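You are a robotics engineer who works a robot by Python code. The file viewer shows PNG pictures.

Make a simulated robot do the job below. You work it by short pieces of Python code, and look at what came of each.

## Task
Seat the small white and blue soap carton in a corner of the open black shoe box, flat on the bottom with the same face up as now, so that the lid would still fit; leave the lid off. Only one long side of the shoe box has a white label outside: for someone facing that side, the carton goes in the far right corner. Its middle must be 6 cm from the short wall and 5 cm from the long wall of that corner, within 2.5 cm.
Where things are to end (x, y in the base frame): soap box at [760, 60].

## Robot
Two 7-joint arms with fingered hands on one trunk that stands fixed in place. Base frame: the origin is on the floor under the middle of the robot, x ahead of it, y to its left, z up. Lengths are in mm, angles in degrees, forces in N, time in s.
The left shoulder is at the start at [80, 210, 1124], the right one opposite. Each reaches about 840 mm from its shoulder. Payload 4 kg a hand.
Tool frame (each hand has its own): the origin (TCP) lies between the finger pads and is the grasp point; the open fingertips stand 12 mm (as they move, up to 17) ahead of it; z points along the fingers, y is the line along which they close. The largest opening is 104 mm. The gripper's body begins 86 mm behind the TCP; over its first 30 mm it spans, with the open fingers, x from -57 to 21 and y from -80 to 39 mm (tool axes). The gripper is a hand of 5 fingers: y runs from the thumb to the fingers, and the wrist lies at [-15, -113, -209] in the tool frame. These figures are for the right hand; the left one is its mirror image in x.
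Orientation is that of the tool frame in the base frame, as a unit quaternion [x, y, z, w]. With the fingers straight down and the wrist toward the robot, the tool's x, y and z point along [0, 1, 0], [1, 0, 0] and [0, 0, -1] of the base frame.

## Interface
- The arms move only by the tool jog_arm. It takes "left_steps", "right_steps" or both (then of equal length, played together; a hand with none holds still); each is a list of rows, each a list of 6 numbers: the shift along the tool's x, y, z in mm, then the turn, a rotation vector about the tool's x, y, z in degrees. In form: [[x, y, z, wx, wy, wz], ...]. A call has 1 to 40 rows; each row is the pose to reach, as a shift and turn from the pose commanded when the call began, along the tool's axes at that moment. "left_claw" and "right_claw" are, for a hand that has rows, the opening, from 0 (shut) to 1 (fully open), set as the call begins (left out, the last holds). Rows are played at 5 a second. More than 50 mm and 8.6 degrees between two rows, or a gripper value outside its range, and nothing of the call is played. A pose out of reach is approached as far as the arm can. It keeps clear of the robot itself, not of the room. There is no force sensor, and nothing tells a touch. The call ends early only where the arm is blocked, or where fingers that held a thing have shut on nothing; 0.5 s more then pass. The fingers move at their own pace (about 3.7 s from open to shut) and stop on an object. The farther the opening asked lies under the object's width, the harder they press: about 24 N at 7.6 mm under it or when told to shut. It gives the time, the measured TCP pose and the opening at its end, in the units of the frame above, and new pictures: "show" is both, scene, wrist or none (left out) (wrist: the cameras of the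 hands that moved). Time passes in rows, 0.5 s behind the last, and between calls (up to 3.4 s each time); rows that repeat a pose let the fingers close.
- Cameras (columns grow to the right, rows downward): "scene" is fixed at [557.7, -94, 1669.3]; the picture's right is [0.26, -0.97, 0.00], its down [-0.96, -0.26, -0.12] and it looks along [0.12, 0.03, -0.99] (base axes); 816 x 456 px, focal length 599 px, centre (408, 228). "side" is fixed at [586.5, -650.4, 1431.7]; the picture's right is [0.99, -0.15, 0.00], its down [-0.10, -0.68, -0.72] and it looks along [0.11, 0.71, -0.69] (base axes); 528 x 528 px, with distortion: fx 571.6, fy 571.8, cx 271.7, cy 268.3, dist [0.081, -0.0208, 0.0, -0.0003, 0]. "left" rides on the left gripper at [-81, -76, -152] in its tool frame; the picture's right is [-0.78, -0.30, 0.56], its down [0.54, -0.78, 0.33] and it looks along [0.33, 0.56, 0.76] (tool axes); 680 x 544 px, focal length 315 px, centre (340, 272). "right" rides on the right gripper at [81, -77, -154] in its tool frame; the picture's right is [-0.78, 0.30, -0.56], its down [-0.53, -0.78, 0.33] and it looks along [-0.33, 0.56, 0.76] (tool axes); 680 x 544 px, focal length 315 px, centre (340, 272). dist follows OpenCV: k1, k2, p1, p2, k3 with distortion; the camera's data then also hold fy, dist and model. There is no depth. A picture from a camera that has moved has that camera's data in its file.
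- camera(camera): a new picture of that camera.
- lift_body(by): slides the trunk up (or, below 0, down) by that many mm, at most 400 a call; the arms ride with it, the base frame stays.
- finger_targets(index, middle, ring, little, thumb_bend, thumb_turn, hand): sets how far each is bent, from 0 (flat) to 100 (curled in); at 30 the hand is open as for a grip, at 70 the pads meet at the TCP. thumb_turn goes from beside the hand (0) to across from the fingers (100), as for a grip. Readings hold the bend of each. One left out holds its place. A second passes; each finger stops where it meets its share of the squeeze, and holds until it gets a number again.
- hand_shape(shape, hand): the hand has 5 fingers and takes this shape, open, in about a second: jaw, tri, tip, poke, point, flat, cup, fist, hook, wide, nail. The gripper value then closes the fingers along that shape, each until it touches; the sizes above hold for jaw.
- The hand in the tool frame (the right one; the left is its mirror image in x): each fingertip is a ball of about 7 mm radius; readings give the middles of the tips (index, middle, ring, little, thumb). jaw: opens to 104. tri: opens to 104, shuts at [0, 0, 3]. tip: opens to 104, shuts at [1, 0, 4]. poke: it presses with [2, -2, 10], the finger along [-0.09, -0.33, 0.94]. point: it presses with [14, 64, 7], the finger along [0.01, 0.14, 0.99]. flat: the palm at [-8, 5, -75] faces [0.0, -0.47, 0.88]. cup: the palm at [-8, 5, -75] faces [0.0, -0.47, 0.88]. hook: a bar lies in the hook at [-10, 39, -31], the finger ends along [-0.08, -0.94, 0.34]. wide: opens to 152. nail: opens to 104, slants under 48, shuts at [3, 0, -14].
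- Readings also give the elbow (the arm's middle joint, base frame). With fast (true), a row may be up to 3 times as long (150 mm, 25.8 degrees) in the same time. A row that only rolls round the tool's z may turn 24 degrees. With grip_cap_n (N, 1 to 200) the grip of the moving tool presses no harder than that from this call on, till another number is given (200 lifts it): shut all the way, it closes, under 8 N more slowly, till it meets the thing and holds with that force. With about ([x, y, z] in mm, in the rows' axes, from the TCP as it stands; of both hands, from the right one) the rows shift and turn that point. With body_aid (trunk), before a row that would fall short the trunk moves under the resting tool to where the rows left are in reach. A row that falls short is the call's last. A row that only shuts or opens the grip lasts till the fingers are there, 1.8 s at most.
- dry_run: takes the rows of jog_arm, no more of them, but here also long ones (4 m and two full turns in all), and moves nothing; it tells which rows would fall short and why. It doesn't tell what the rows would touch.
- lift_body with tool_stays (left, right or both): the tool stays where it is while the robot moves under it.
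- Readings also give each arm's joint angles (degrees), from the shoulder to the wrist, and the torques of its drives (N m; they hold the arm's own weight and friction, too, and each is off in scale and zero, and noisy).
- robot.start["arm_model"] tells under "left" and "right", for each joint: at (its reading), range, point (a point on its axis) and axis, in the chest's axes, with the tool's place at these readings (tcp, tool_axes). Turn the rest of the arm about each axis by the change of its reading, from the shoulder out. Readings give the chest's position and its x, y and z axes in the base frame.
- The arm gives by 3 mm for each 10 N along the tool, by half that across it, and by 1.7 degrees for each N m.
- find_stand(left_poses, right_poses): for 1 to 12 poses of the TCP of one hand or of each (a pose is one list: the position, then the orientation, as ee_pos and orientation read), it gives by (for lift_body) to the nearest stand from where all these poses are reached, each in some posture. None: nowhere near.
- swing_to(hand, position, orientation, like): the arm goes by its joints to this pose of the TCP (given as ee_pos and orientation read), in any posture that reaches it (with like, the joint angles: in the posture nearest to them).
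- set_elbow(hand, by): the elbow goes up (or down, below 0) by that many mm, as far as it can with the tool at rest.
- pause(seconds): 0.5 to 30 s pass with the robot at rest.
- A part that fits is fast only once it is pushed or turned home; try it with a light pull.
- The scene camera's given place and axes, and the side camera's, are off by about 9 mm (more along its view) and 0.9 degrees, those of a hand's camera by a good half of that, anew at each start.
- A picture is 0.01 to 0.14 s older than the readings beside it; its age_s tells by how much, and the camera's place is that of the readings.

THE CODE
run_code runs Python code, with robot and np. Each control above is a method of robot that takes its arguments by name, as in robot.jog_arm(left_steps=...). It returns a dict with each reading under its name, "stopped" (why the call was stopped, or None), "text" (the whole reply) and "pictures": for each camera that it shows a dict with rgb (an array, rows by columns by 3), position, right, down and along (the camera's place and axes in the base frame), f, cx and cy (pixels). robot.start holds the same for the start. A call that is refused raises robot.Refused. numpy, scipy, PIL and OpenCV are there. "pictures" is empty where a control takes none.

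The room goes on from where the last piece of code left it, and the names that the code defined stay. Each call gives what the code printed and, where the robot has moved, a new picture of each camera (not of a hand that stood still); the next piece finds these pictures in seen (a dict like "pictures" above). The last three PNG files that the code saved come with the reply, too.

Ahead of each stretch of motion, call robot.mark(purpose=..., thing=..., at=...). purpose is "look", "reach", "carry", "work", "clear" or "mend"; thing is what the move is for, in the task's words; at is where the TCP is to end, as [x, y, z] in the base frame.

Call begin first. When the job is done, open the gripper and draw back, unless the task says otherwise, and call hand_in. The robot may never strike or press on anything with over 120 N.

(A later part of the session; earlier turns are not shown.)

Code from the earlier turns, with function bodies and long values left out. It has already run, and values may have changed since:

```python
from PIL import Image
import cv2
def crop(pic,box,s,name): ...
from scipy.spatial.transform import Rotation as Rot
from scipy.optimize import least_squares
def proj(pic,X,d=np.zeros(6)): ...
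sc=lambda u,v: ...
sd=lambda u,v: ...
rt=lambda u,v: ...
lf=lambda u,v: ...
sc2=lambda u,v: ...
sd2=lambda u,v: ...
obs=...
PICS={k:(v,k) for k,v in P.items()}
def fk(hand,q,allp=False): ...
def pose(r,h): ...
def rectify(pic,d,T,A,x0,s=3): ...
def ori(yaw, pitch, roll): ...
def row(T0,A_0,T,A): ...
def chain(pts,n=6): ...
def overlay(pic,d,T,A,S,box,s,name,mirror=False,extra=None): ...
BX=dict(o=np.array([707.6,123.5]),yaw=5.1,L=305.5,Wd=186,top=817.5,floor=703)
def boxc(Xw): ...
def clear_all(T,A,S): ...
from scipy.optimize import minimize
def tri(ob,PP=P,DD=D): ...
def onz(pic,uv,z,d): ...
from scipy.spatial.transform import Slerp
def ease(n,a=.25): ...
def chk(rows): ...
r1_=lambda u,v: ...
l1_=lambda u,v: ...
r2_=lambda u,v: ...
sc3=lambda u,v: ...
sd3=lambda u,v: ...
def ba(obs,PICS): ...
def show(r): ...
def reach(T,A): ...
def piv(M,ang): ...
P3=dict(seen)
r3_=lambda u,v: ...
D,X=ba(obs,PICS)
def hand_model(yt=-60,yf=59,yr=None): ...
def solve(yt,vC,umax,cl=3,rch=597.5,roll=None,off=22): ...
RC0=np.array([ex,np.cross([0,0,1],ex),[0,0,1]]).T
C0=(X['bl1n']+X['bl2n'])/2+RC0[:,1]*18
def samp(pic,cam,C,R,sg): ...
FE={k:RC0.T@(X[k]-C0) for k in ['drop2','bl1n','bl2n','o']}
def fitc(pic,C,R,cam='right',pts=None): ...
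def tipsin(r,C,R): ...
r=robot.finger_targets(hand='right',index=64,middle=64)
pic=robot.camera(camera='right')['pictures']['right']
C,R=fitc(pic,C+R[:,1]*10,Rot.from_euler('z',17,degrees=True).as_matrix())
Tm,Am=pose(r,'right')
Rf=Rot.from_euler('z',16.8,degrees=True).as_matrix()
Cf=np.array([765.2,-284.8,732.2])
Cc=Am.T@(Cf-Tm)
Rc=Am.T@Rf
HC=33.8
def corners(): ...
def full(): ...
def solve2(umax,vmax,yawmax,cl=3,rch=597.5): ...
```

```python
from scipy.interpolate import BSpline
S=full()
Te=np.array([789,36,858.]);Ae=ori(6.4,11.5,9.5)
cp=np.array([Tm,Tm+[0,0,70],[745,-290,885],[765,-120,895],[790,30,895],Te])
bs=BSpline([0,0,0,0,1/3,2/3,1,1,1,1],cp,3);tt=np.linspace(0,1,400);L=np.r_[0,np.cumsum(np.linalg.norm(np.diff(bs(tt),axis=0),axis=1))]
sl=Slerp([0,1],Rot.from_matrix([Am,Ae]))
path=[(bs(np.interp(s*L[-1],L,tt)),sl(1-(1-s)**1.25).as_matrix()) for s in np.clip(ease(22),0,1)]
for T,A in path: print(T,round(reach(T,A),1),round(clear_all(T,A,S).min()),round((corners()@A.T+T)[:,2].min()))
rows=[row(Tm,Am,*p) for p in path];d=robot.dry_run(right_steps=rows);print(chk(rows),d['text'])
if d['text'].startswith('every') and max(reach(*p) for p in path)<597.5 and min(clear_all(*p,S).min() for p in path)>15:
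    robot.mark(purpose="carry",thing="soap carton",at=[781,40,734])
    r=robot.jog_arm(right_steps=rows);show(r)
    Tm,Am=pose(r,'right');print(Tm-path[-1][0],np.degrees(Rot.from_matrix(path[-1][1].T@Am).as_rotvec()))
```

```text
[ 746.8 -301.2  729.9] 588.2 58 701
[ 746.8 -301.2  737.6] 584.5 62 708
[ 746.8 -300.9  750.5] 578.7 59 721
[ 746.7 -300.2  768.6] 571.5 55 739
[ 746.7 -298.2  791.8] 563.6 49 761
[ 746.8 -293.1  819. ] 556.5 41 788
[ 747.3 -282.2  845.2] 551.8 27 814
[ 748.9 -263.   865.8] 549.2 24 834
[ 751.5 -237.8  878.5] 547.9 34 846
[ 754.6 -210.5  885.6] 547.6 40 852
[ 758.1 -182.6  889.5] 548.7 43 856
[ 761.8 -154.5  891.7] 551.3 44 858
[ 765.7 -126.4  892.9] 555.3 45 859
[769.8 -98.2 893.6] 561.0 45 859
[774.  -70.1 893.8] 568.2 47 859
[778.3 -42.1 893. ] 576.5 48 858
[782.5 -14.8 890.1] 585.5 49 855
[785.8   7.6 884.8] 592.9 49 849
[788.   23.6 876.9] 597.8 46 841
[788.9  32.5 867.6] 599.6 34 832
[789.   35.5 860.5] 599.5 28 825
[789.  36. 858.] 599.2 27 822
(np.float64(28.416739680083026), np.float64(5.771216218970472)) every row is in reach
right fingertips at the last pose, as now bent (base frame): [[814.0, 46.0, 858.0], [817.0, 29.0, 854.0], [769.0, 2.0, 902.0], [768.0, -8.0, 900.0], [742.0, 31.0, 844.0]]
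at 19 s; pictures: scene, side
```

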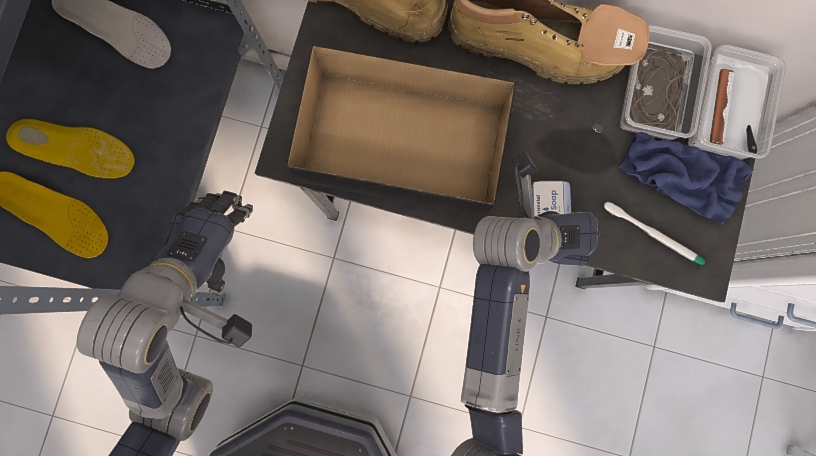

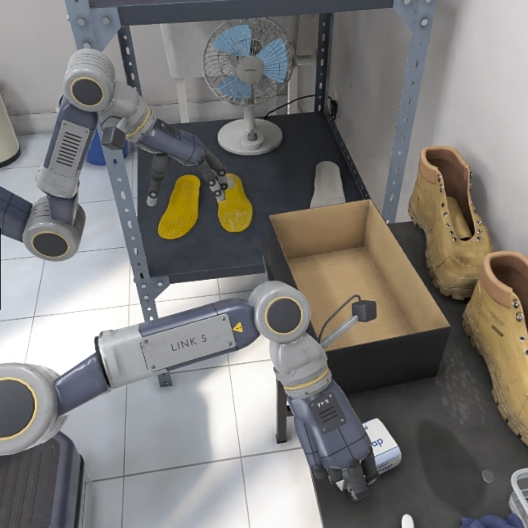

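```python
Te=np.array([789,30,822.]);Ae=ori(6.4,11.5,9.5)
cp=np.array([Tm,Tm+[0,0,70],[745,-292,890],[768,-125,895],[790,22,885],Te])
bs=BSpline([0,0,0,0,1/3,2/3,1,1,1,1],cp,3);L=np.r_[0,np.cumsum(np.linalg.norm(np.diff(bs(tt),axis=0),axis=1))]
sl=Slerp([0,1],Rot.from_matrix([Am,Ae]))
path=[(bs(np.interp(s*L[-1],L,tt)),sl(1-(1-s)**1.3).as_matrix()) for s in np.clip(ease(23),0,1)]
rows=[row(Tm,Am,*p) for p in path];d=robot.dry_run(right_steps=rows);print(chk(rows),d['text'],max(reach(*p) for p in path),min(clear_all(*p,S).min() for p in path))
if d['text'].startswith('every') and max(reach(*p) for p in path)<597.5 and min(clear_all(*p,S).min() for p in path)>11:
    robot.mark(purpose="carry",thing="soap carton",at=[781,40,734])
    r=robot.jog_arm(right_steps=rows);show(r)
    Tm,Am=pose(r,'right');print(Tm-path[-1][0],np.degrees(Rot.from_matrix(path[-1][1].T@Am).as_rotvec()))
```

```text
(np.float64(28.097197613014682), np.float64(5.70497303156621)) every row is in reach
right fingertips at the last pose, as now bent (base frame): [[814.0, 40.0, 822.0], [817.0, 22.0, 818.0], [769.0, -5.0, 866.0], [768.0, -15.0, 864.0], [742.0, 25.0, 808.0]] 593.5715882502769 16.2128764397945
stopped None
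clock 24.3
right_ee_pos [788.6, 30.9, 821.8]
right_width 58.1
right_bend [54.0, 54.0, 95.0, 93.0, 43.0, 99.0]
right_fingertips [[6.5, 25.9, 5.3], [-12.1, 26.1, 5.5], [-24.3, -14.3, -54.4], [-34.5, -14.9, -55.5], [1.5, -45.7, 3.3]]
right_joint angles [-11.9, 90.4, -45.5, 15.3, 40.0, -52.1, 20.6]
right_joint torques [-0.65, 17.83, 0.88, 5.03, -0.11, 1.09, -0.01]
chest position [3.8, 0.3, 941.6]
[-0.4  0.9 -0.2] [ 0.  -0.2  0.1]
at 24 s; pictures: scene, right, side
```

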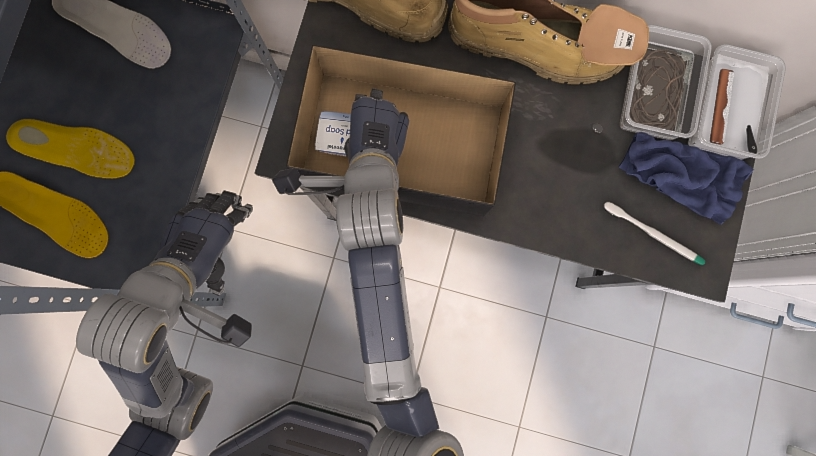

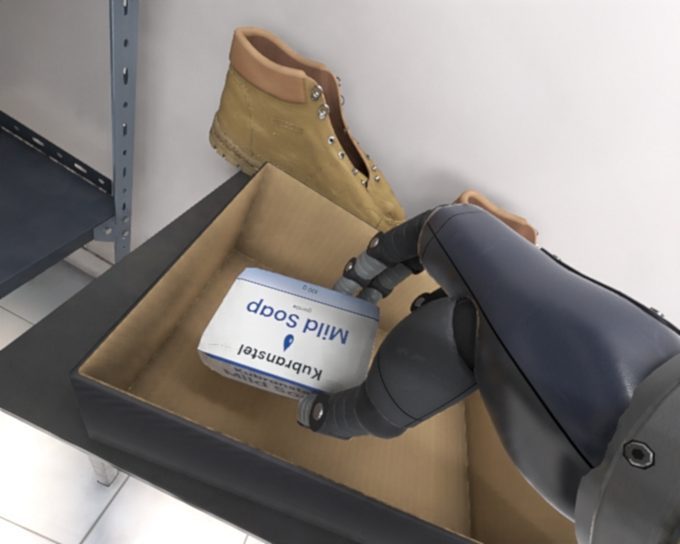

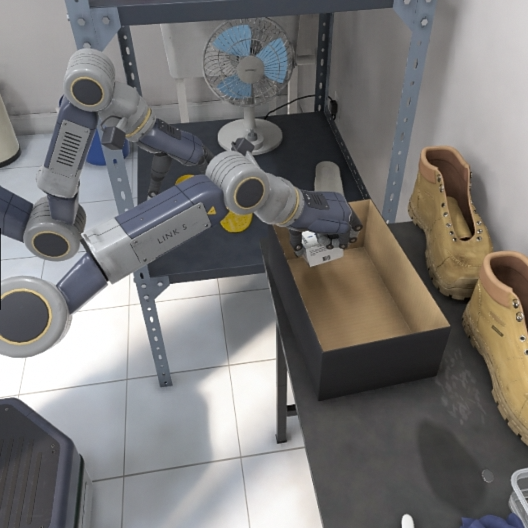

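```python
P6=dict(seen);r6=r
C,R=fitc(P6['right'],Tm+Am@Cc,Am@Rc,pts={'drop2':(288,342),'bl1n':(237,279),'K':(317,374),'l':(240,350),'o':(278,313)});tipsin(r,C,R)
print('expected',Tm+Am@Cc,Rot.from_matrix(Am@Rc).as_euler('ZYX',degrees=True))
crop(P6['right'],(50,140,510,544),3,'a.png')
for k in ['NL','FL','NLb','FLi']:print(k,(proj(P6['right'],X[k],D['right'])[0]-[50,140])*3)
pl=robot.camera(camera='left')['pictures']['left'];Image.fromarray(pl['rgb']).save('b.png')
```

```text
fit rms 0.35 top mid [776.8  56.9 814.9] yaw,pitch,roll [93.7 21.2 -9. ]
tips in carton [[-19.9, -35.6, -4.8], [-35.8, -35.8, -14.4], [-23.1, 36.0, -8.9]]
expected [774.7  51.6 824.7] [ 97.4   0.2 -10.4]
NL [ 54.  707.7]
FL [642.6  70.5]
NLb [108.5 896.1]
FLi [545.2 332.7]
at 24 s; pictures: a.png, b.png
```

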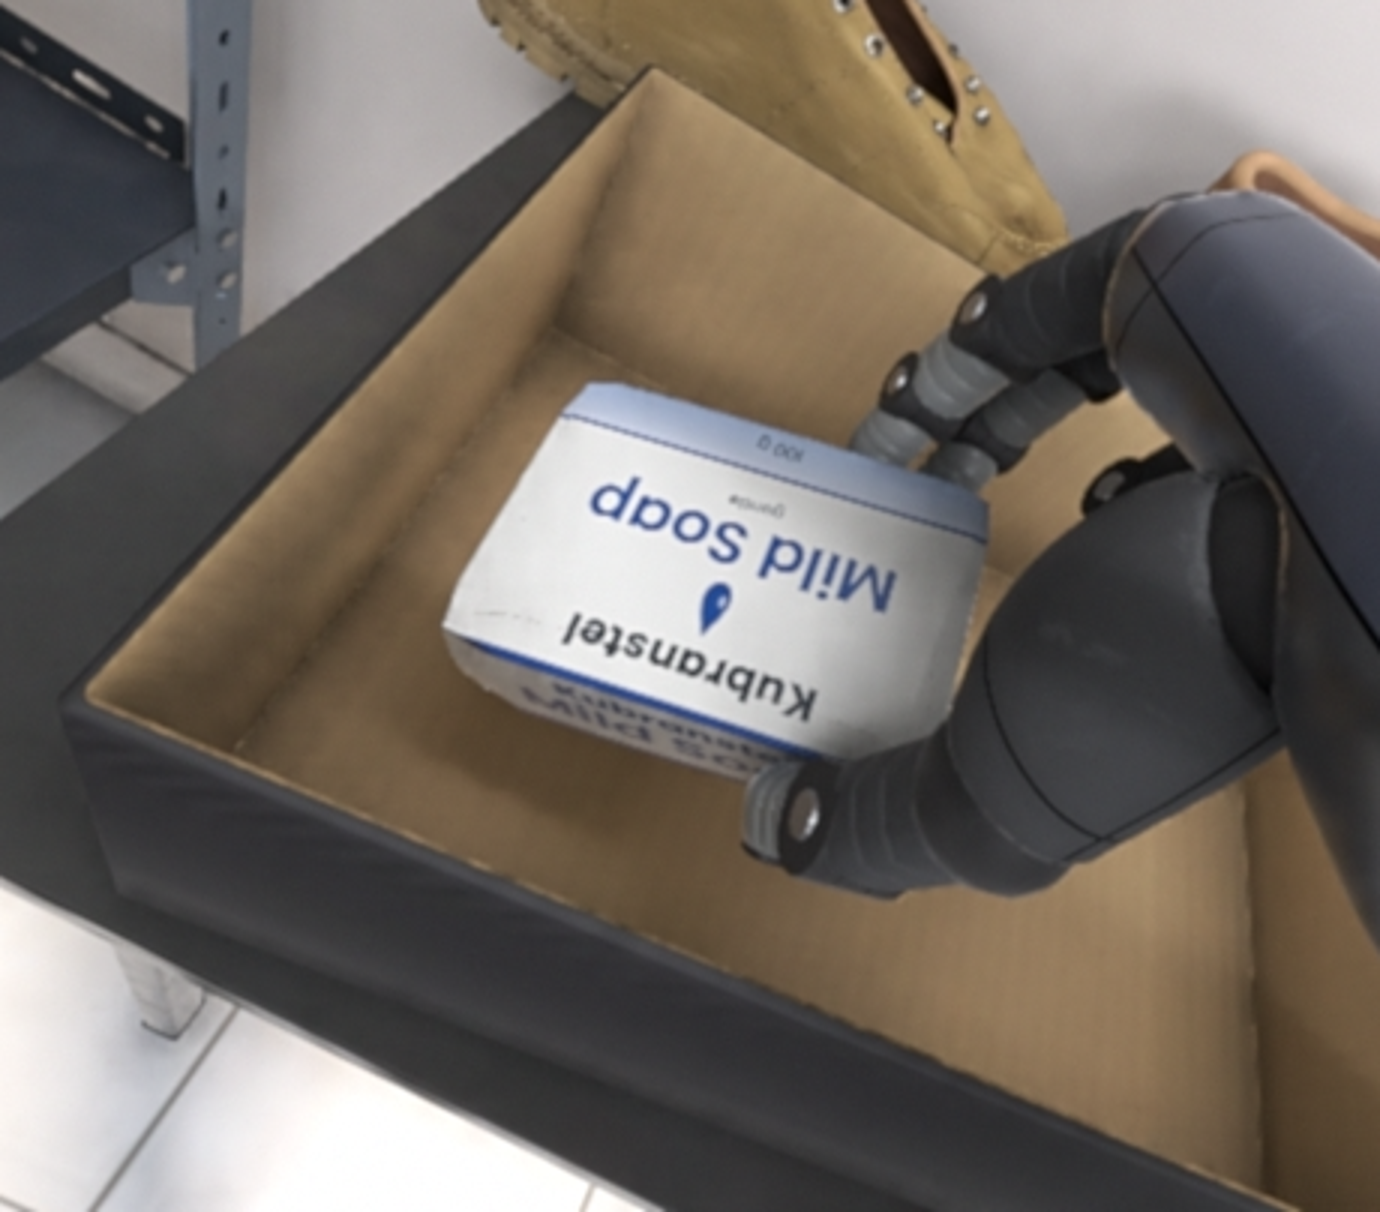

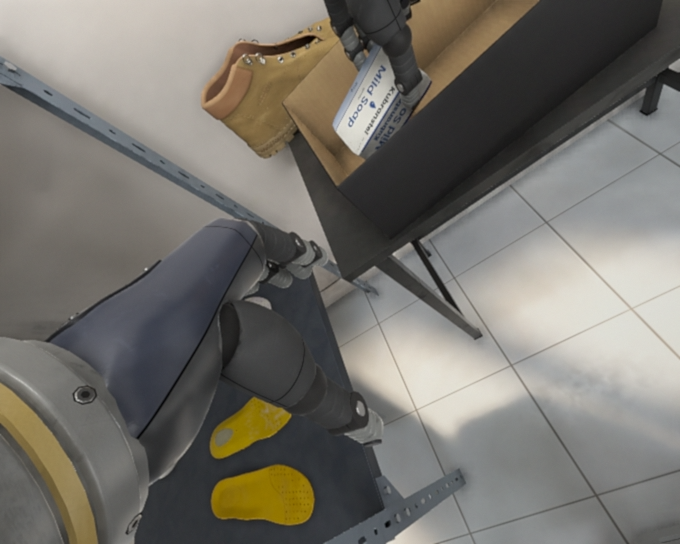

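```python
Dold=dict(D);Xold=dict(X)
PICS['r6']=(P6['right'],'right');r6_=lambda u,v:('r6',np.array([u/3+50,v/3+140]))
obs2={k:list(v) for k,v in obs.items()}
obs2['NL'].append(r6_(68,703));obs2['FL'].append(r6_(652,66));obs2['NLb'].append(r6_(120,892));obs2['FLi'].append(r6_(553,326))
D2,X2=ba(obs2,PICS)
for k in D2:print(k,D2[k])
for k in ['NL','FL','NR','FR','NRb','NLb','FLi','drop2','wet']:print(k,X2[k])
for DD in (D,D2):
  for uv in [(86,692),(220,752),(480,865),(760,985),(1000,1082),(1290,1205)]:
    p=onz(P6['right'],r6_(*uv)[1],813.5,DD['right']);print(uv,p,np.ravel(boxc(p)))
overlay(pl,D2['left'],Tm,Am,hand_model(-45.7,26),(300,0,500,200),5,'b.png')
overlay(P6['side'],D2['side'],Tm,Am,hand_model(-45.7,26),(220,150,380,290),7,'c.png')
overlay(P6['right'],D2['right'],Tm,Am,hand_model(-45.7,26)[:25],(250,220,600,544),3,'a.png')
```

```text
rms 0.4597654338189883 1.7850684338285419
scene [-0.  -1.7 -5.8 -0.3 -0.4  0.8]
side [ 0.4 -2.6 -1.1 -0.  -0.2 -0.1]
right [-3.6  4.1  4.4 -0.2 -0.   0.1]
left [  2.8  -0.4 -16.2   0.2  -0.3  -0.4]
NL [705.5 122.5 814.1]
FL [892.2 140.3 814.1]
NR [ 733.  -182.4  814.7]
FR [ 918.5 -165.8  816.9]
NRb [ 732.5 -183.9  698.9]
NLb [705.3 123.4 698.8]
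FLi [892.4 138.6 701.9]
drop2 [ 847.3 -298.   733. ]
wet [ 928.9 -329.7  699.2]
(86, 692) [707.6 121.1 813.5] [1.5 1.1]
(220, 752) [708.9 103.6 813.5] [ 1.3 18.6]
(480, 865) [712.1  67.3 813.5] [ 1.3 55. ]
(760, 985) [716.2  23.5 813.5] [ 1.5 99. ]
(1000, 1082) [720.8 -18.6 813.5] [  2.5 141.3]
(1290, 1205) [726.4 -76.9 813.5] [  3.  199.9]
(86, 692) [707.5 122.1 813.5] [ 1.5 -0. ]
(220, 752) [708.8 104.7 813.5] [ 1.3 17.5]
(480, 865) [711.9  68.4 813.5] [ 1.2 53.9]
(760, 985) [715.8  24.6 813.5] [ 1.3 97.9]
(1000, 1082) [720.3 -17.4 813.5] [  2.1 140.1]
(1290, 1205) [725.7 -75.7 813.5] [  2.4 198.6]
at 24 s; pictures: b.png, c.png, a.png
```

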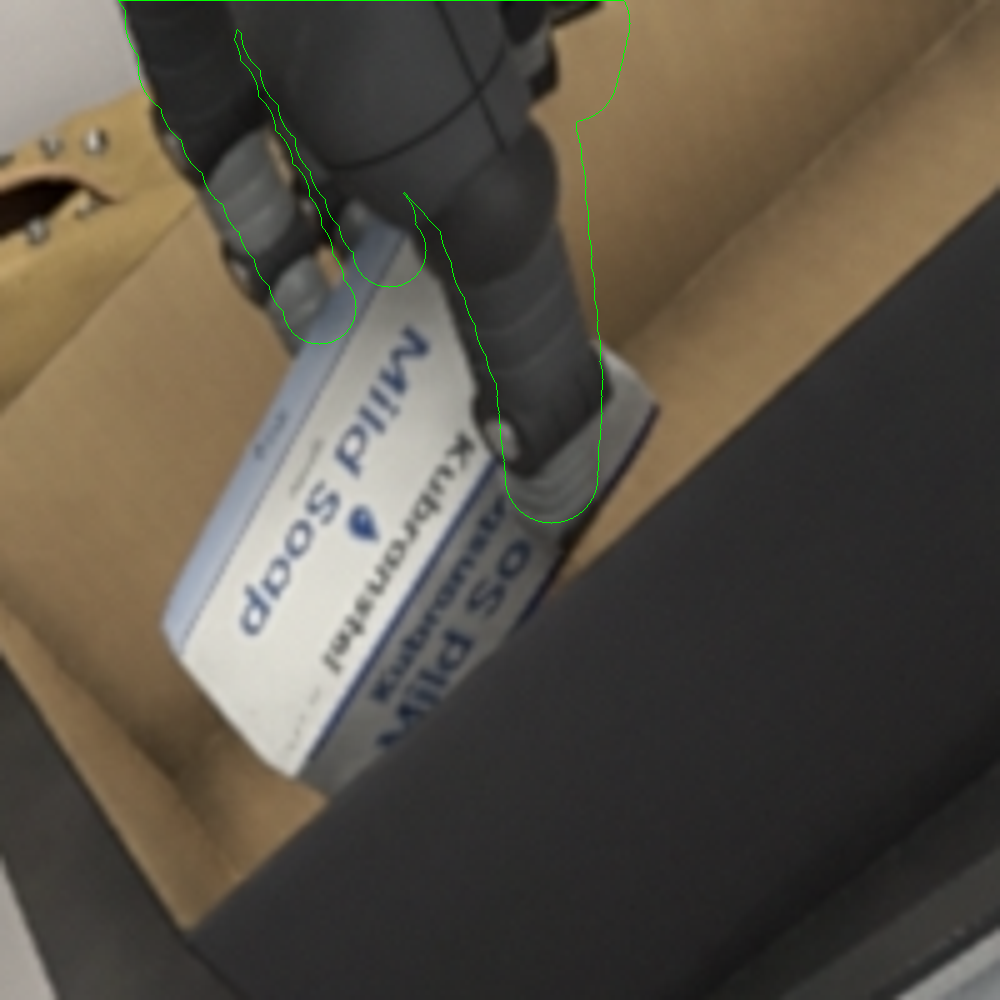

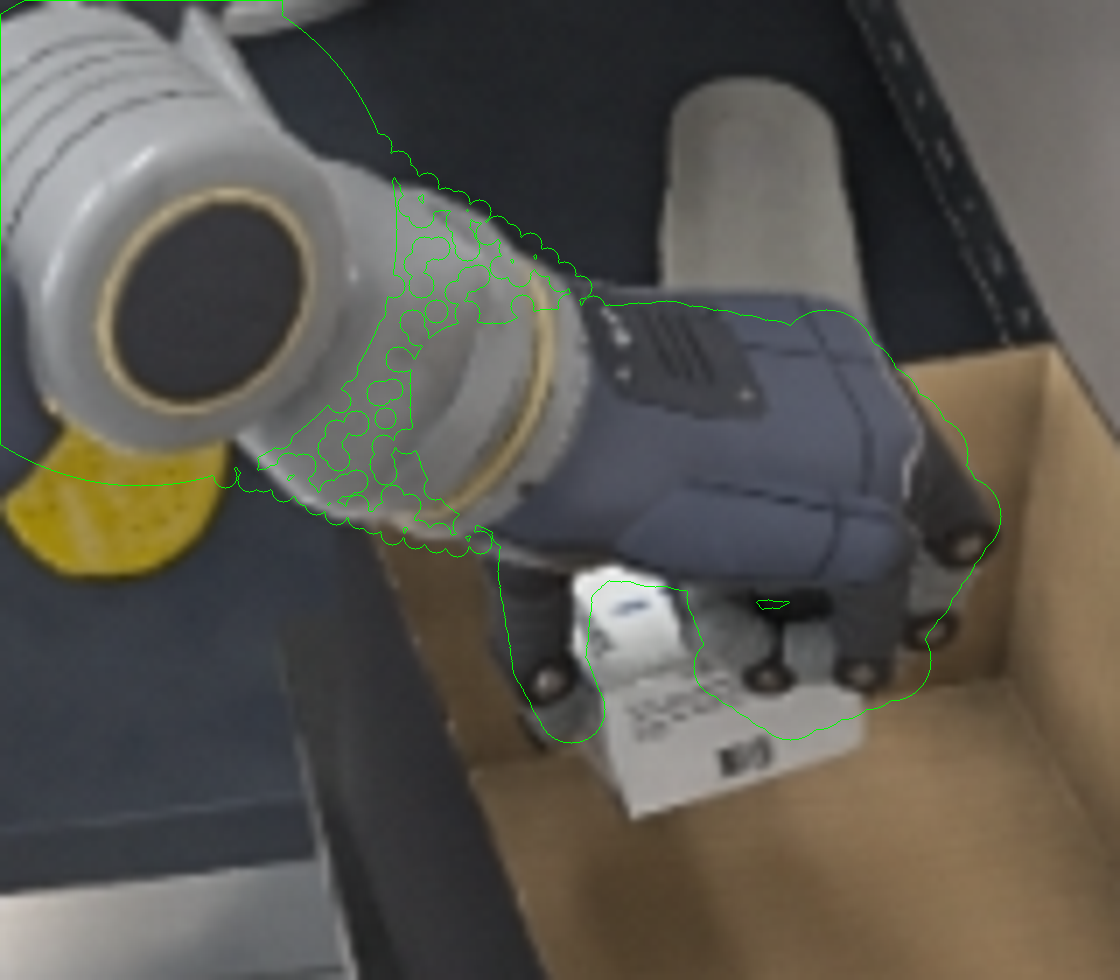

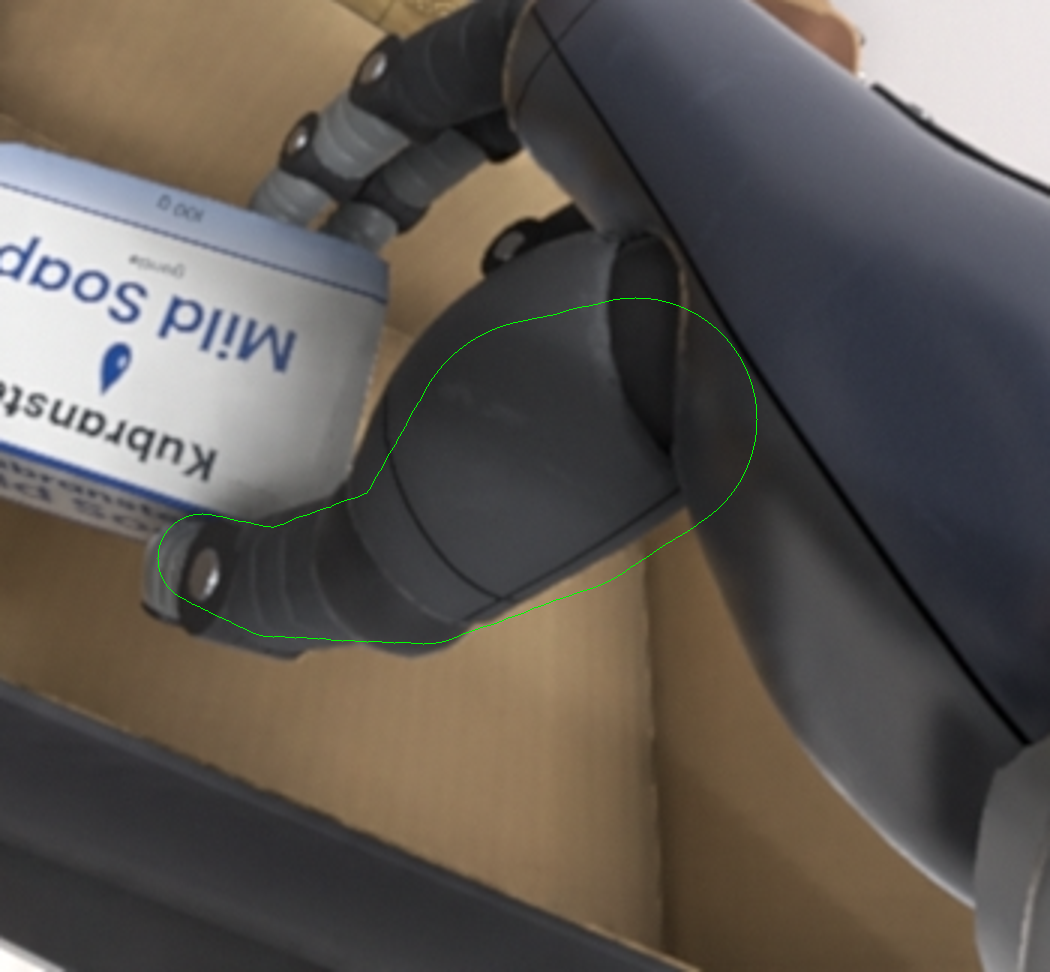

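```python
SH3=np.array(r['chest position'])+[76.6,-209.2,.8];SH=SH3[:2]
BX.update(o=np.array([707.7,122.5]),yaw=5.0,top=814.3,floor=701.2)
F=np.array(r['right_fingertips']);th=F[4];ix=F[0];mid=(th+ix)/2;axp=(ix-th)/np.linalg.norm(ix-th)
Cd=Am.T@(C-Tm);Rd=Am.T@R
def lev(a):
    Q=Rot.from_rotvec(axp*np.radians(a)).as_matrix();return mid+Q@(Cd-mid),Q@Rd
Cc,Rc=lev(21)
for um in [57,59]:
    for vm in [66,69]: solve2(um,vm,8,rch=597)
pf=solve2(58,68,8,rch=597);Tf=pf[:3];Afin=ori(*pf[3:])
Kf=(corners()@Afin.T+Tf)[3];print('landing corner',Kf,np.ravel(boxc(Kf)))
arc=[]
for a in np.linspace(0,21,8):
    Cc,Rc=lev(a)
    for pit in np.arange(pf[4],16,.1):
        A=ori(pf[3],pit,pf[5]);T=Kf-A@corners()[3]
        if reach(T,A)<=597.05:break
    arc.append((T,A));print(a,T,round(pit,1),round(reach(T,A),1),round(clear_all(T,A,full()).min(),1))
```

```text
57 66 8 3 -> [782.9  37.1 734.9   8.    8.1   9.9] corners over floor [3.9 0.  3.9 0. ] uv [57. 66.] [770.2  61.7 720. ] minc -0.0
57 69 8 3 -> [783.   34.  734.7   7.5   7.7   9.9] corners over floor [ 3.6  0.   3.6 -0. ] uv [57. 69.] [770.5  58.7 719.9] minc -0.0
59 66 8 3 -> [783.3  36.5 734.7   4.2   7.7   9.9] corners over floor [ 3.5  0.   3.5 -0. ] uv [59. 66.] [772.2  61.9 719.8] minc -0.0
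59 69 8 3 -> [783.4  33.4 734.5   3.6   7.3   9.9] corners over floor [ 3.2 -0.   3.2  0. ] uv [59. 69.] [772.5  58.9 719.7] minc -0.0
58 68 8 3 -> [783.2  34.7 734.7   5.7   7.6   9.9] corners over floor [ 3.5  0.   3.5 -0. ] uv [58. 68.] [771.4  59.8 719.8] minc -0.0
landing corner [738.2  98.9 701.2] [28.3 26.2]
0.0 [778.3  47.6 756.3] 7.6 596.0 -0.7
3.0 [779.1  45.3 753.6] 7.6 596.0 -0.2
6.0 [779.8  43.1 750.7] 7.6 596.0 0.4
9.0 [780.5  41.1 747.7] 7.6 596.1 0.9
12.0 [781.2  39.2 744.5] 7.6 596.2 1.4
15.0 [781.9  37.5 741.3] 7.6 596.4 2.0
18.0 [782.5  36.  738. ] 7.6 596.7 2.5
21.0 [783.2  34.7 734.7] 7.6 597.0 3.0
at 24 s; pictures: none, as the robot has not moved
```

```python
from scipy.interpolate import PchipInterpolator
WP=np.array([[735,783.6,35,5.8,7.9],[745,786,39.5,6,9.2],[757,787.5,46.5,6.2,10.3],[785,789,43,6.4,11.1],[Tm[2],Tm[0],Tm[1],6.4,11.5]])
pw=PchipInterpolator(WP[:,0],WP[:,1:])
def atz(z):
    x,y,ya,pi=pw(z);return np.array([x,y,z]),ori(ya,pi,9.5)
Cc,Rc=lev(0);S=full()
path=[atz(Tm[2]+(742-Tm[2])*s) for s in np.clip(ease(10,.35),0,1)]
for T,A in path:print(T,round(reach(T,A),1),round(clear_all(T,A,S).min(),1))
rows=[row(Tm,Am,*p) for p in path];d=robot.dry_run(right_steps=rows);print(d['text'])
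if d['text'].startswith('every') and min(clear_all(*p,S).min() for p in path)>4.5:
    robot.mark(purpose="carry",thing="soap carton",at=[784,35,735])
    r=robot.jog_arm(right_steps=rows,grip_cap_n=14);show(r)
    Tm,Am=pose(r,'right');print(Tm-path[-1][0],np.degrees(Rot.from_matrix(path[-1][1].T@Am).as_rotvec()))
```

```text
[788.7  31.7 820. ] 591.9 13.6
[788.8  33.9 814.8] 592.2 12.3
[788.9  37.3 806. ] 593.0 10.8
[789.   41.  794.2] 594.0 9.5
[789.   43.6 781.9] 594.9 8.1
[788.4  45.6 769.6] 595.6 7.0
[787.6  46.5 757.8] 596.3 6.5
[786.6  42.2 749. ] 596.3 5.6
[785.8  38.9 743.8] 596.3 4.9
[785.4  38.  742. ] 596.4 4.6
every row is in reach
right fingertips at the last pose, as now bent (base frame): [[811.0, 47.0, 741.0], [814.0, 29.0, 737.0], [768.0, 2.0, 787.0], [768.0, -8.0, 787.0], [740.0, 33.0, 731.0]]
stopped None
clock 26.7
right_ee_pos [784.9, 39.8, 741.6]
right_width 59.9
right_bend [55.0, 54.0, 94.0, 95.0, 41.0, 100.0]
right_fingertips [[6.5, 25.9, 5.3], [-12.1, 26.1, 5.5], [-25.1, -15.1, -52.7], [-34.9, -13.5, -59.1], [-1.7, -48.8, 1.5]]
right_joint angles [-14.1, 84.5, -46.7, 10.7, 41.2, -45.1, 20.1]
right_joint torques [-1.07, 16.44, 0.49, 4.4, -0.03, 0.71, -0.08]
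chest position [4.0, 0.9, 944.7]
[-0.5  1.8 -0.4] [-0.   0.1 -0.4]
at 27 s; pictures: scene, right, side
```

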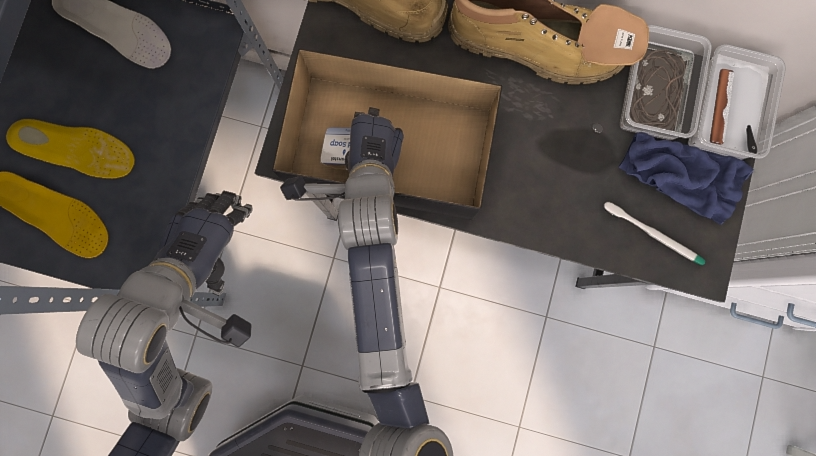

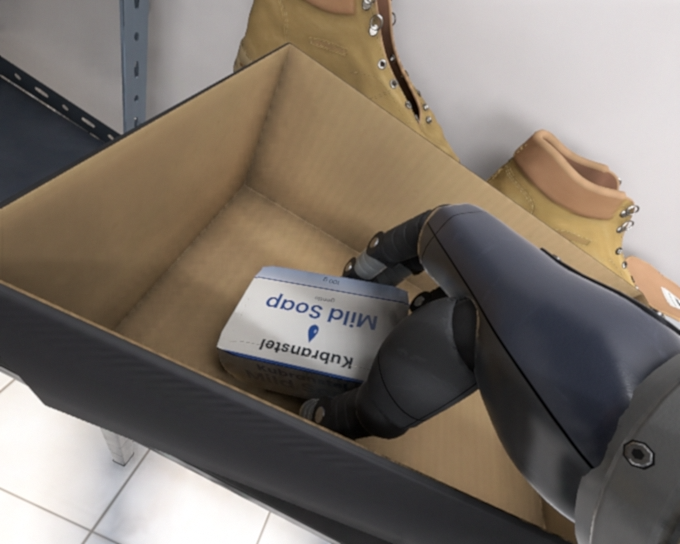

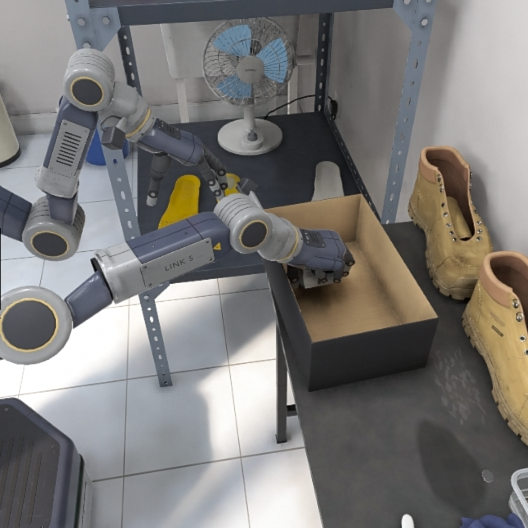

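```python
P7=dict(seen);r7=r
C,R=fitc(P7['right'],Tm+Am@Cd,Am@Rd,pts={'drop2':(313,332),'bl1n':(256,278),'K':(347,361),'l':(261,344),'o':(301,307)});tipsin(r,C,R)
K=np.array([[x,y,z] for z in(-HC,0) for x in(-43,43) for y in(-29,29)])@R.T+C;print(K)
crop(P7['scene'],(250,30,520,230),4,'a.png')
crop(P7['side'],(240,180,450,405),5,'b.png')
P7['left']=robot.camera(camera='left')['pictures']['left'];crop(P7['left'],(260,0,680,300),3,'c.png')
```

```text
fit rms 0.72 top mid [780.5  54.7 743.2] yaw,pitch,roll [113.5   1.8 -45.3]
tips in carton [[-16.1, -16.2, -19.6], [-33.7, -10.2, -18.9], [-2.3, 41.6, 26.5]]
[[838.4  32.9 741.4]
 [801.5  15.4 700.2]
 [804.1 111.7 738.7]
 [767.2  94.2 697.5]
 [816.1  24.  765.2]
 [779.2   6.5 724. ]
 [781.8 102.8 762.5]
 [744.9  85.3 721.2]]
at 27 s; pictures: a.png, b.png, c.png
```

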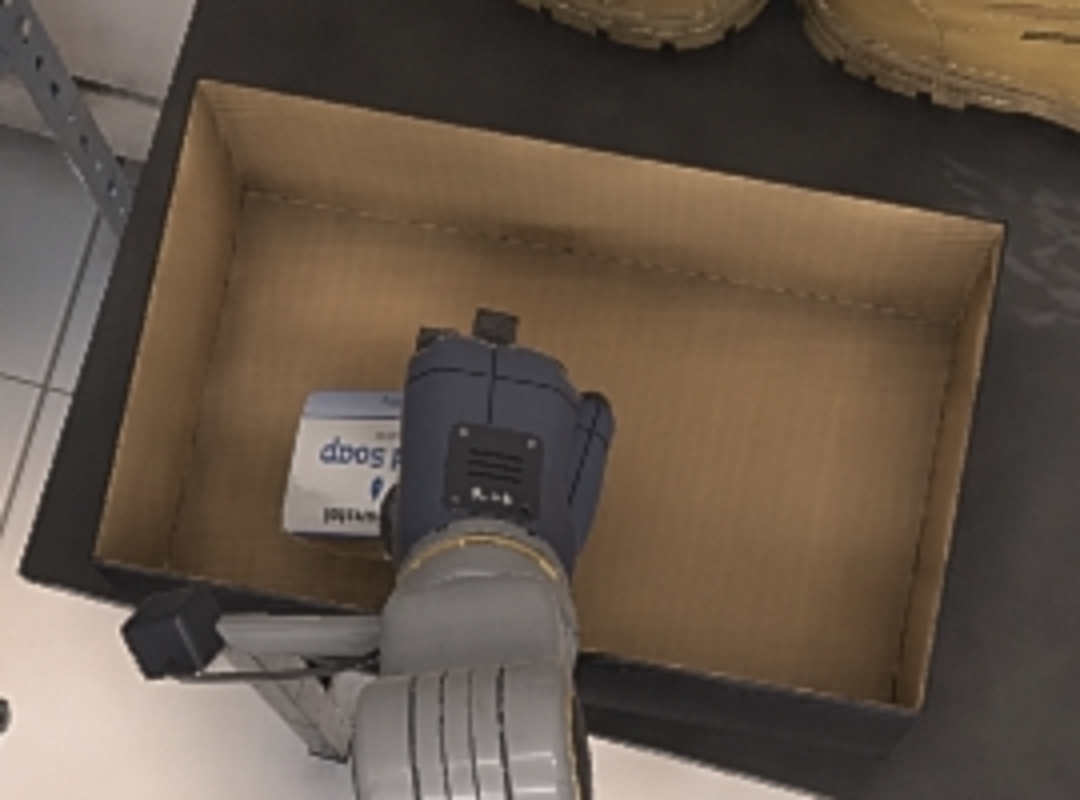

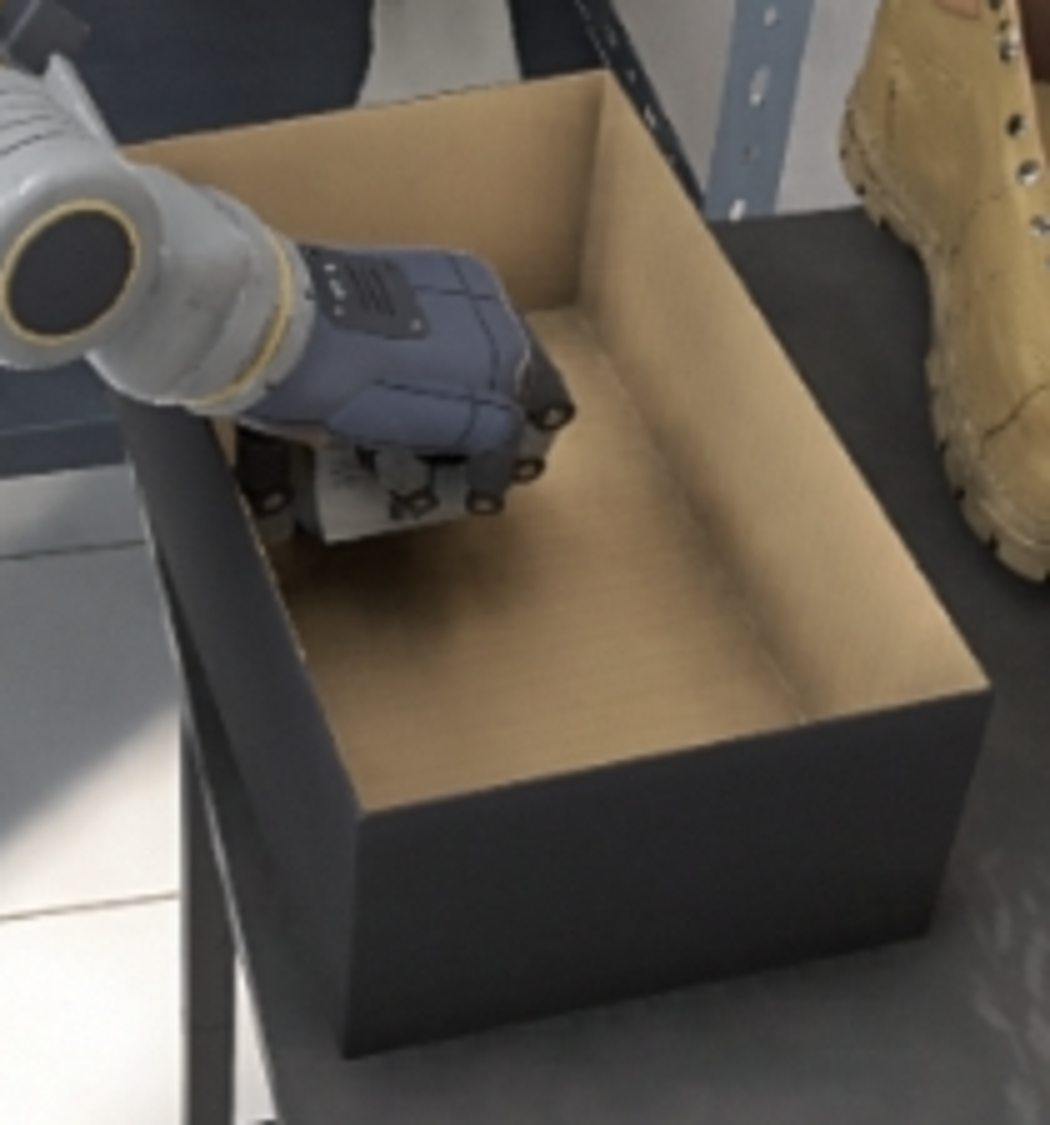

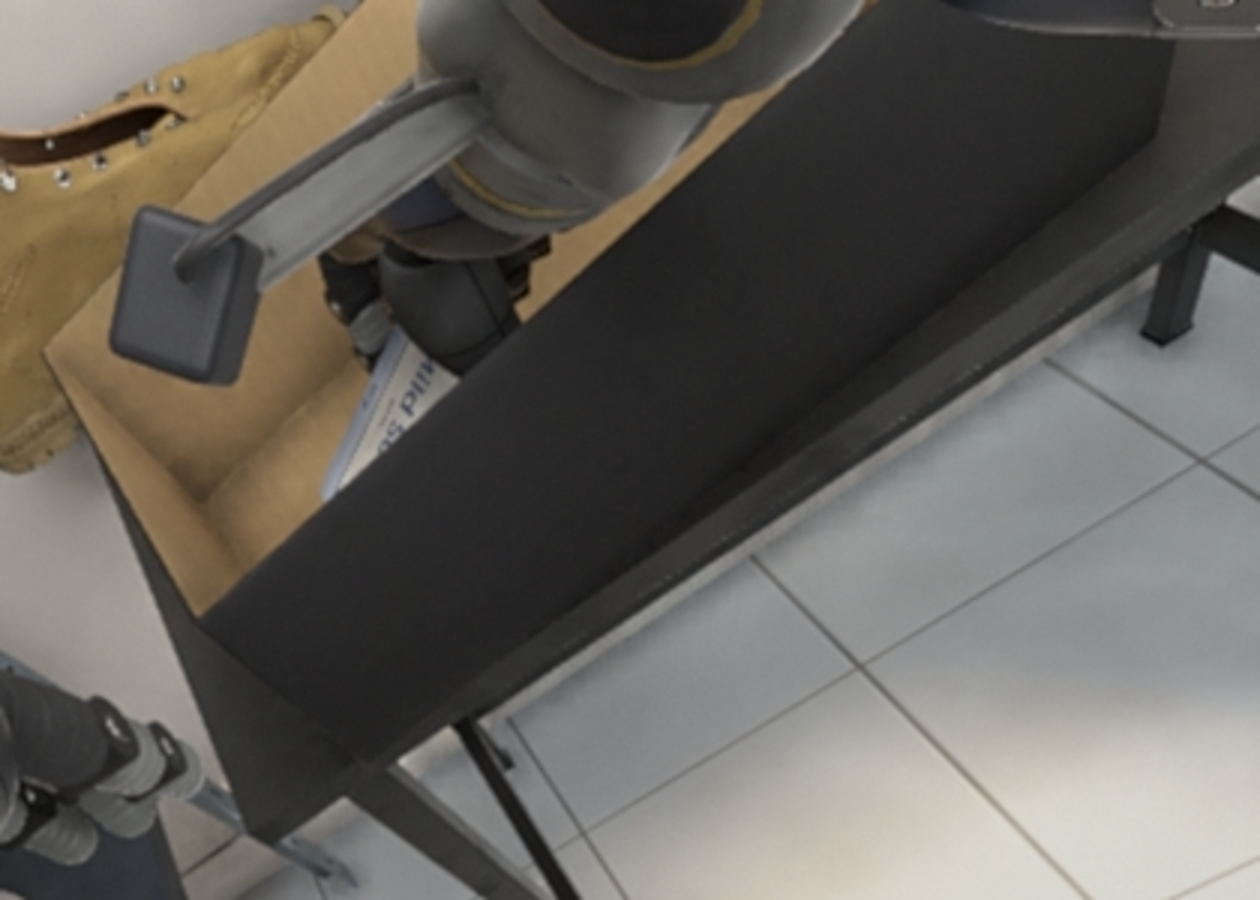

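```python
sc7=lambda u,v:np.array([u/4+250,v/4+30]);sd7=lambda u,v:np.array([u/5+240,v/5+180]);l7=lambda u,v:np.array([u/3+260,v/3])
B7={'NL':tri([('scene',sc7(94,558)),('left',l7(198,620))],P7,D2),'FL':tri([('scene',sc7(197,80)),('side',sd7(608,70)),('left',l7(43,350))],P7,D2),
'FR':tri([('scene',sc7(1005,223)),('side',sd7(991,688))],P7,D2),'NR':tri([('scene',sc7(921,712)),('side',sd7(363,814))],P7,D2)}
for k,v in B7.items():print(k,v[0],round(v[1],1),v[0]-X2[k])
ob=[('right','drop2',(313,332)),('right','bl1n',(256,278)),('right','K',(347,361)),('right','l',(261,344)),('right','o',(301,307)),('scene','drop2',sc7(377,489)),('scene','bl1n',sc7(304,415)),('scene','l',sc7(324,515)),('scene','o',sc7(361,453))]
def fitpts(ob,PP,C,R):
    un=lambda p:(C+p[:3],Rot.from_rotvec(np.radians(p[3:])).as_matrix()@R)
    s=least_squares(lambda p:np.concatenate([proj(PP[c],un(p)[1]@FE[k]+un(p)[0],D[c])[0]-v for c,k,v in ob]),np.zeros(6))
    Cn,Rn=un(s.x);print('pts',np.abs(s.fun).max(),Cn,Rot.from_matrix(Rn).as_euler('ZYX',degrees=True));return Cn,Rn
C,R=fitpts(ob,P7,Tm+Am@Cd,Am@Rd);tipsin(r,C,R)
Cp_,Rp_=C,R
K=np.array([[x,y,z] for z in(-HC,0) for x in(-43,43) for y in(-29,29)])@R.T+C;print(K)
crop(P7['right'],(200,230,440,450),5,'a.png')
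```

```text
NL [694.4 141.  815.6] 0.2 [-11.1  18.6   1.5]
FL [880.1 158.  815.2] 0.3 [-12.   17.7   1. ]
FR [ 908.6 -147.7  815.7] 0.3 [-9.9 18.1 -1.2]
NR [ 721.9 -165.   814.9] 0.1 [-11.2  17.4   0.3]
pts 2.012288542201645 [769.6  57.8 760.1] [93.5 34.8 -0.4]
tips in carton [[2.1, -39.9, -21.4], [-11.0, -41.4, -34.5], [-2.8, 33.9, -35.6]]
[[802.1   5.2 757.1]
 [744.2   1.5 756.8]
 [797.8  75.7 708. ]
 [739.9  71.9 707.7]
 [800.7  24.5 784.8]
 [742.8  20.7 784.5]
 [796.4  94.9 735.7]
 [738.5  91.2 735.4]]
at 27 s; pictures: a.png
```

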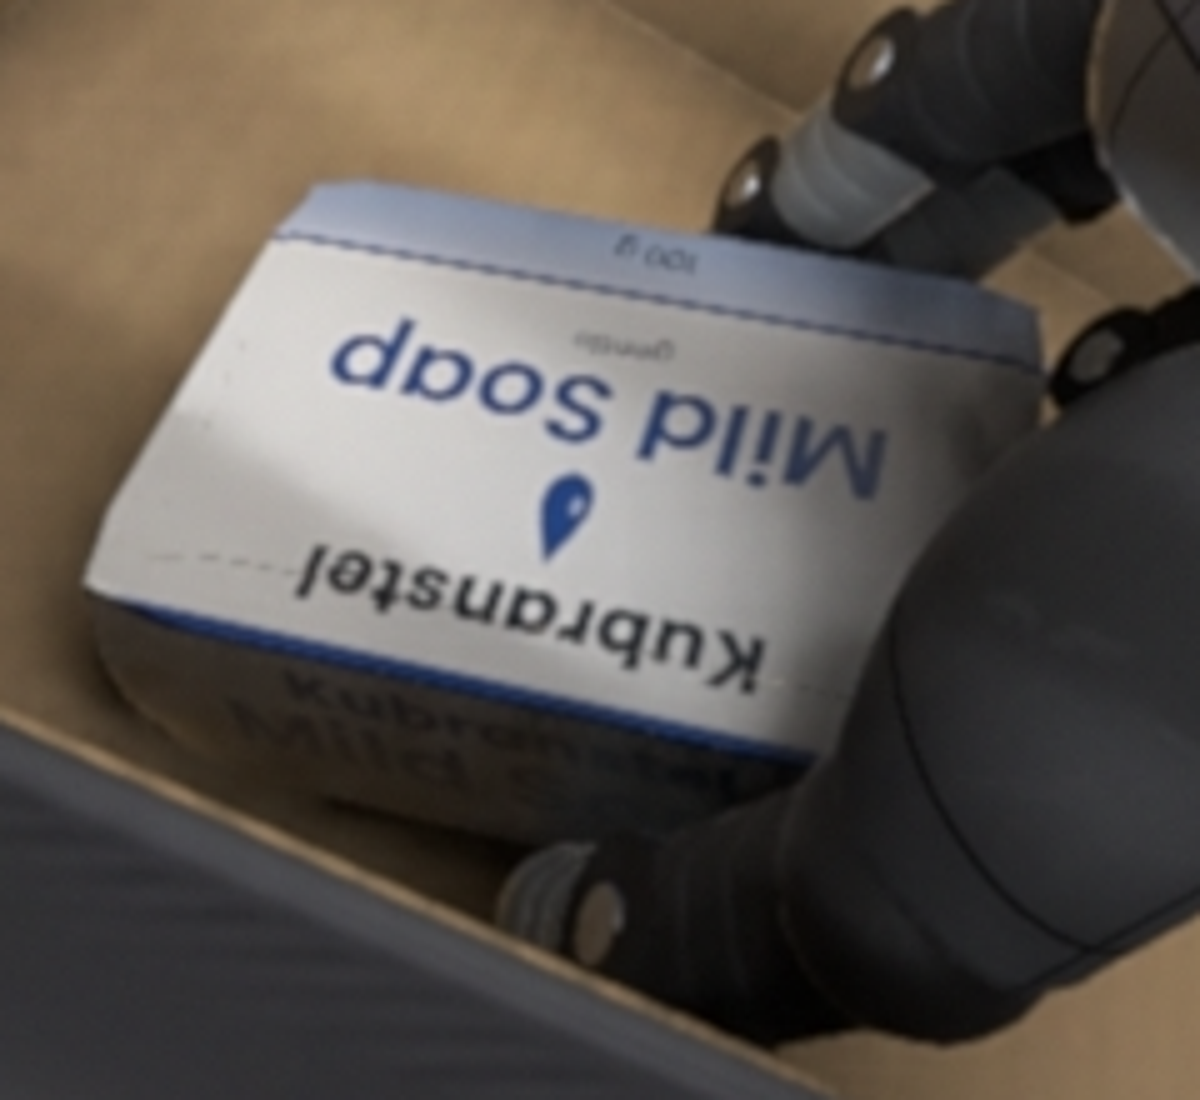

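```python
r7_=lambda u,v:np.array([u/5+200,v/5+230])
FE['botn']=RC0.T@(X['botn']-C0);print(FE)
FE['M']=RC0.T@(onz(P3['right'],r3_(750,438)[1],732.4,D['right'])-C0)
FE['g']=RC0.T@(onz(P3['right'],r3_(572,220)[1],732.0,D['right'])-C0)
ob=[('right','drop2',r7_(565,514)),('right','bl1n',r7_(275,234)),('right','bl2n',r7_(1040,371)),('right','K',r7_(748,664)),('right','l',r7_(312,570)),('right','o',r7_(497,397)),('right','M',r7_(841,460)),('right','g',r7_(624,246)),
('scene','drop2',sc7(377,489)),('scene','bl1n',sc7(304,415)),('scene','l',sc7(324,515)),('scene','o',sc7(361,453)),('side','botn',sd7(328,543)),('left','bl1n',l7(335,494))]
C,R=fitpts(ob[:-1],P7,Cp_,Rp_);tipsin(r,C,R)
C_,R_=fitpts(ob[:8],P7,Cp_,Rp_);tipsin(r,C_,R_)
def wire(pic,cam,C,R,box,s,name):
    im=np.array(Image.fromarray(pic['rgb']).crop(box).resize(((box[2]-box[0])*s,(box[3]-box[1])*s),Image.BICUBIC));im=(255*(im/255.)**.7).astype(np.uint8)
    K=np.array([[x,y,z] for z in(-HC,0) for x in(-45,45) for y in(-30,30)])@R.T+C;uv=((proj(pic,K,D[cam])-box[:2])*s).astype(int)
    for i in range(8):
        for j in(1,2,4):
            if i^j>i:cv2.line(im,tuple(map(int,uv[i])),tuple(map(int,uv[i^j])),(0,255,0),1)
    Image.fromarray(im).save(name);return K
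print(wire(P7['right'],'right',C,R,(200,230,440,450),4,'a.png'))
wire(P7['side'],'side',C,R,(260,210,380,320),8,'b.png');wire(P3['right'],'right',C0,RC0,(190,240,420,450),4,'c.png');
```

```text
{'drop2': array([ 0.1, 10.7,  0.2]), 'bl1n': array([ 44.7, -18. ,  -0. ]), 'bl2n': array([-44.7, -18. ,  -0.6]), 'o': array([12.3, -2.3, -1. ]), 'K': array([-21. ,  23.1,   0. ]), 'l': array([22. , 23.2,  0. ]), 'botn': array([-44.3,  30. , -24.7])}
pts 3.378003273660397 [772.7  56.5 754.4] [96.4 28.5  0.1]
tips in carton [[-3.3, -36.5, -16.4], [-17.8, -37.2, -28.0], [-6.5, 37.6, -28.8]]
pts 1.056808163380822 [773.6  56.2 753.2] [96.  29.4 -0.7]
tips in carton [[-3.0, -35.5, -15.6], [-17.4, -36.2, -27.4], [-6.5, 38.7, -27.3]]
[[808.6   4.5 746.1]
 [749.   -2.1 746.2]
 [799.9  83.1 703.2]
 [740.2  76.5 703.3]
 [806.9  20.5 775.9]
 [747.3  13.9 775.9]
 [798.1  99.2 733. ]
 [738.5  92.6 733. ]]
at 27 s; pictures: a.png, b.png, c.png
```

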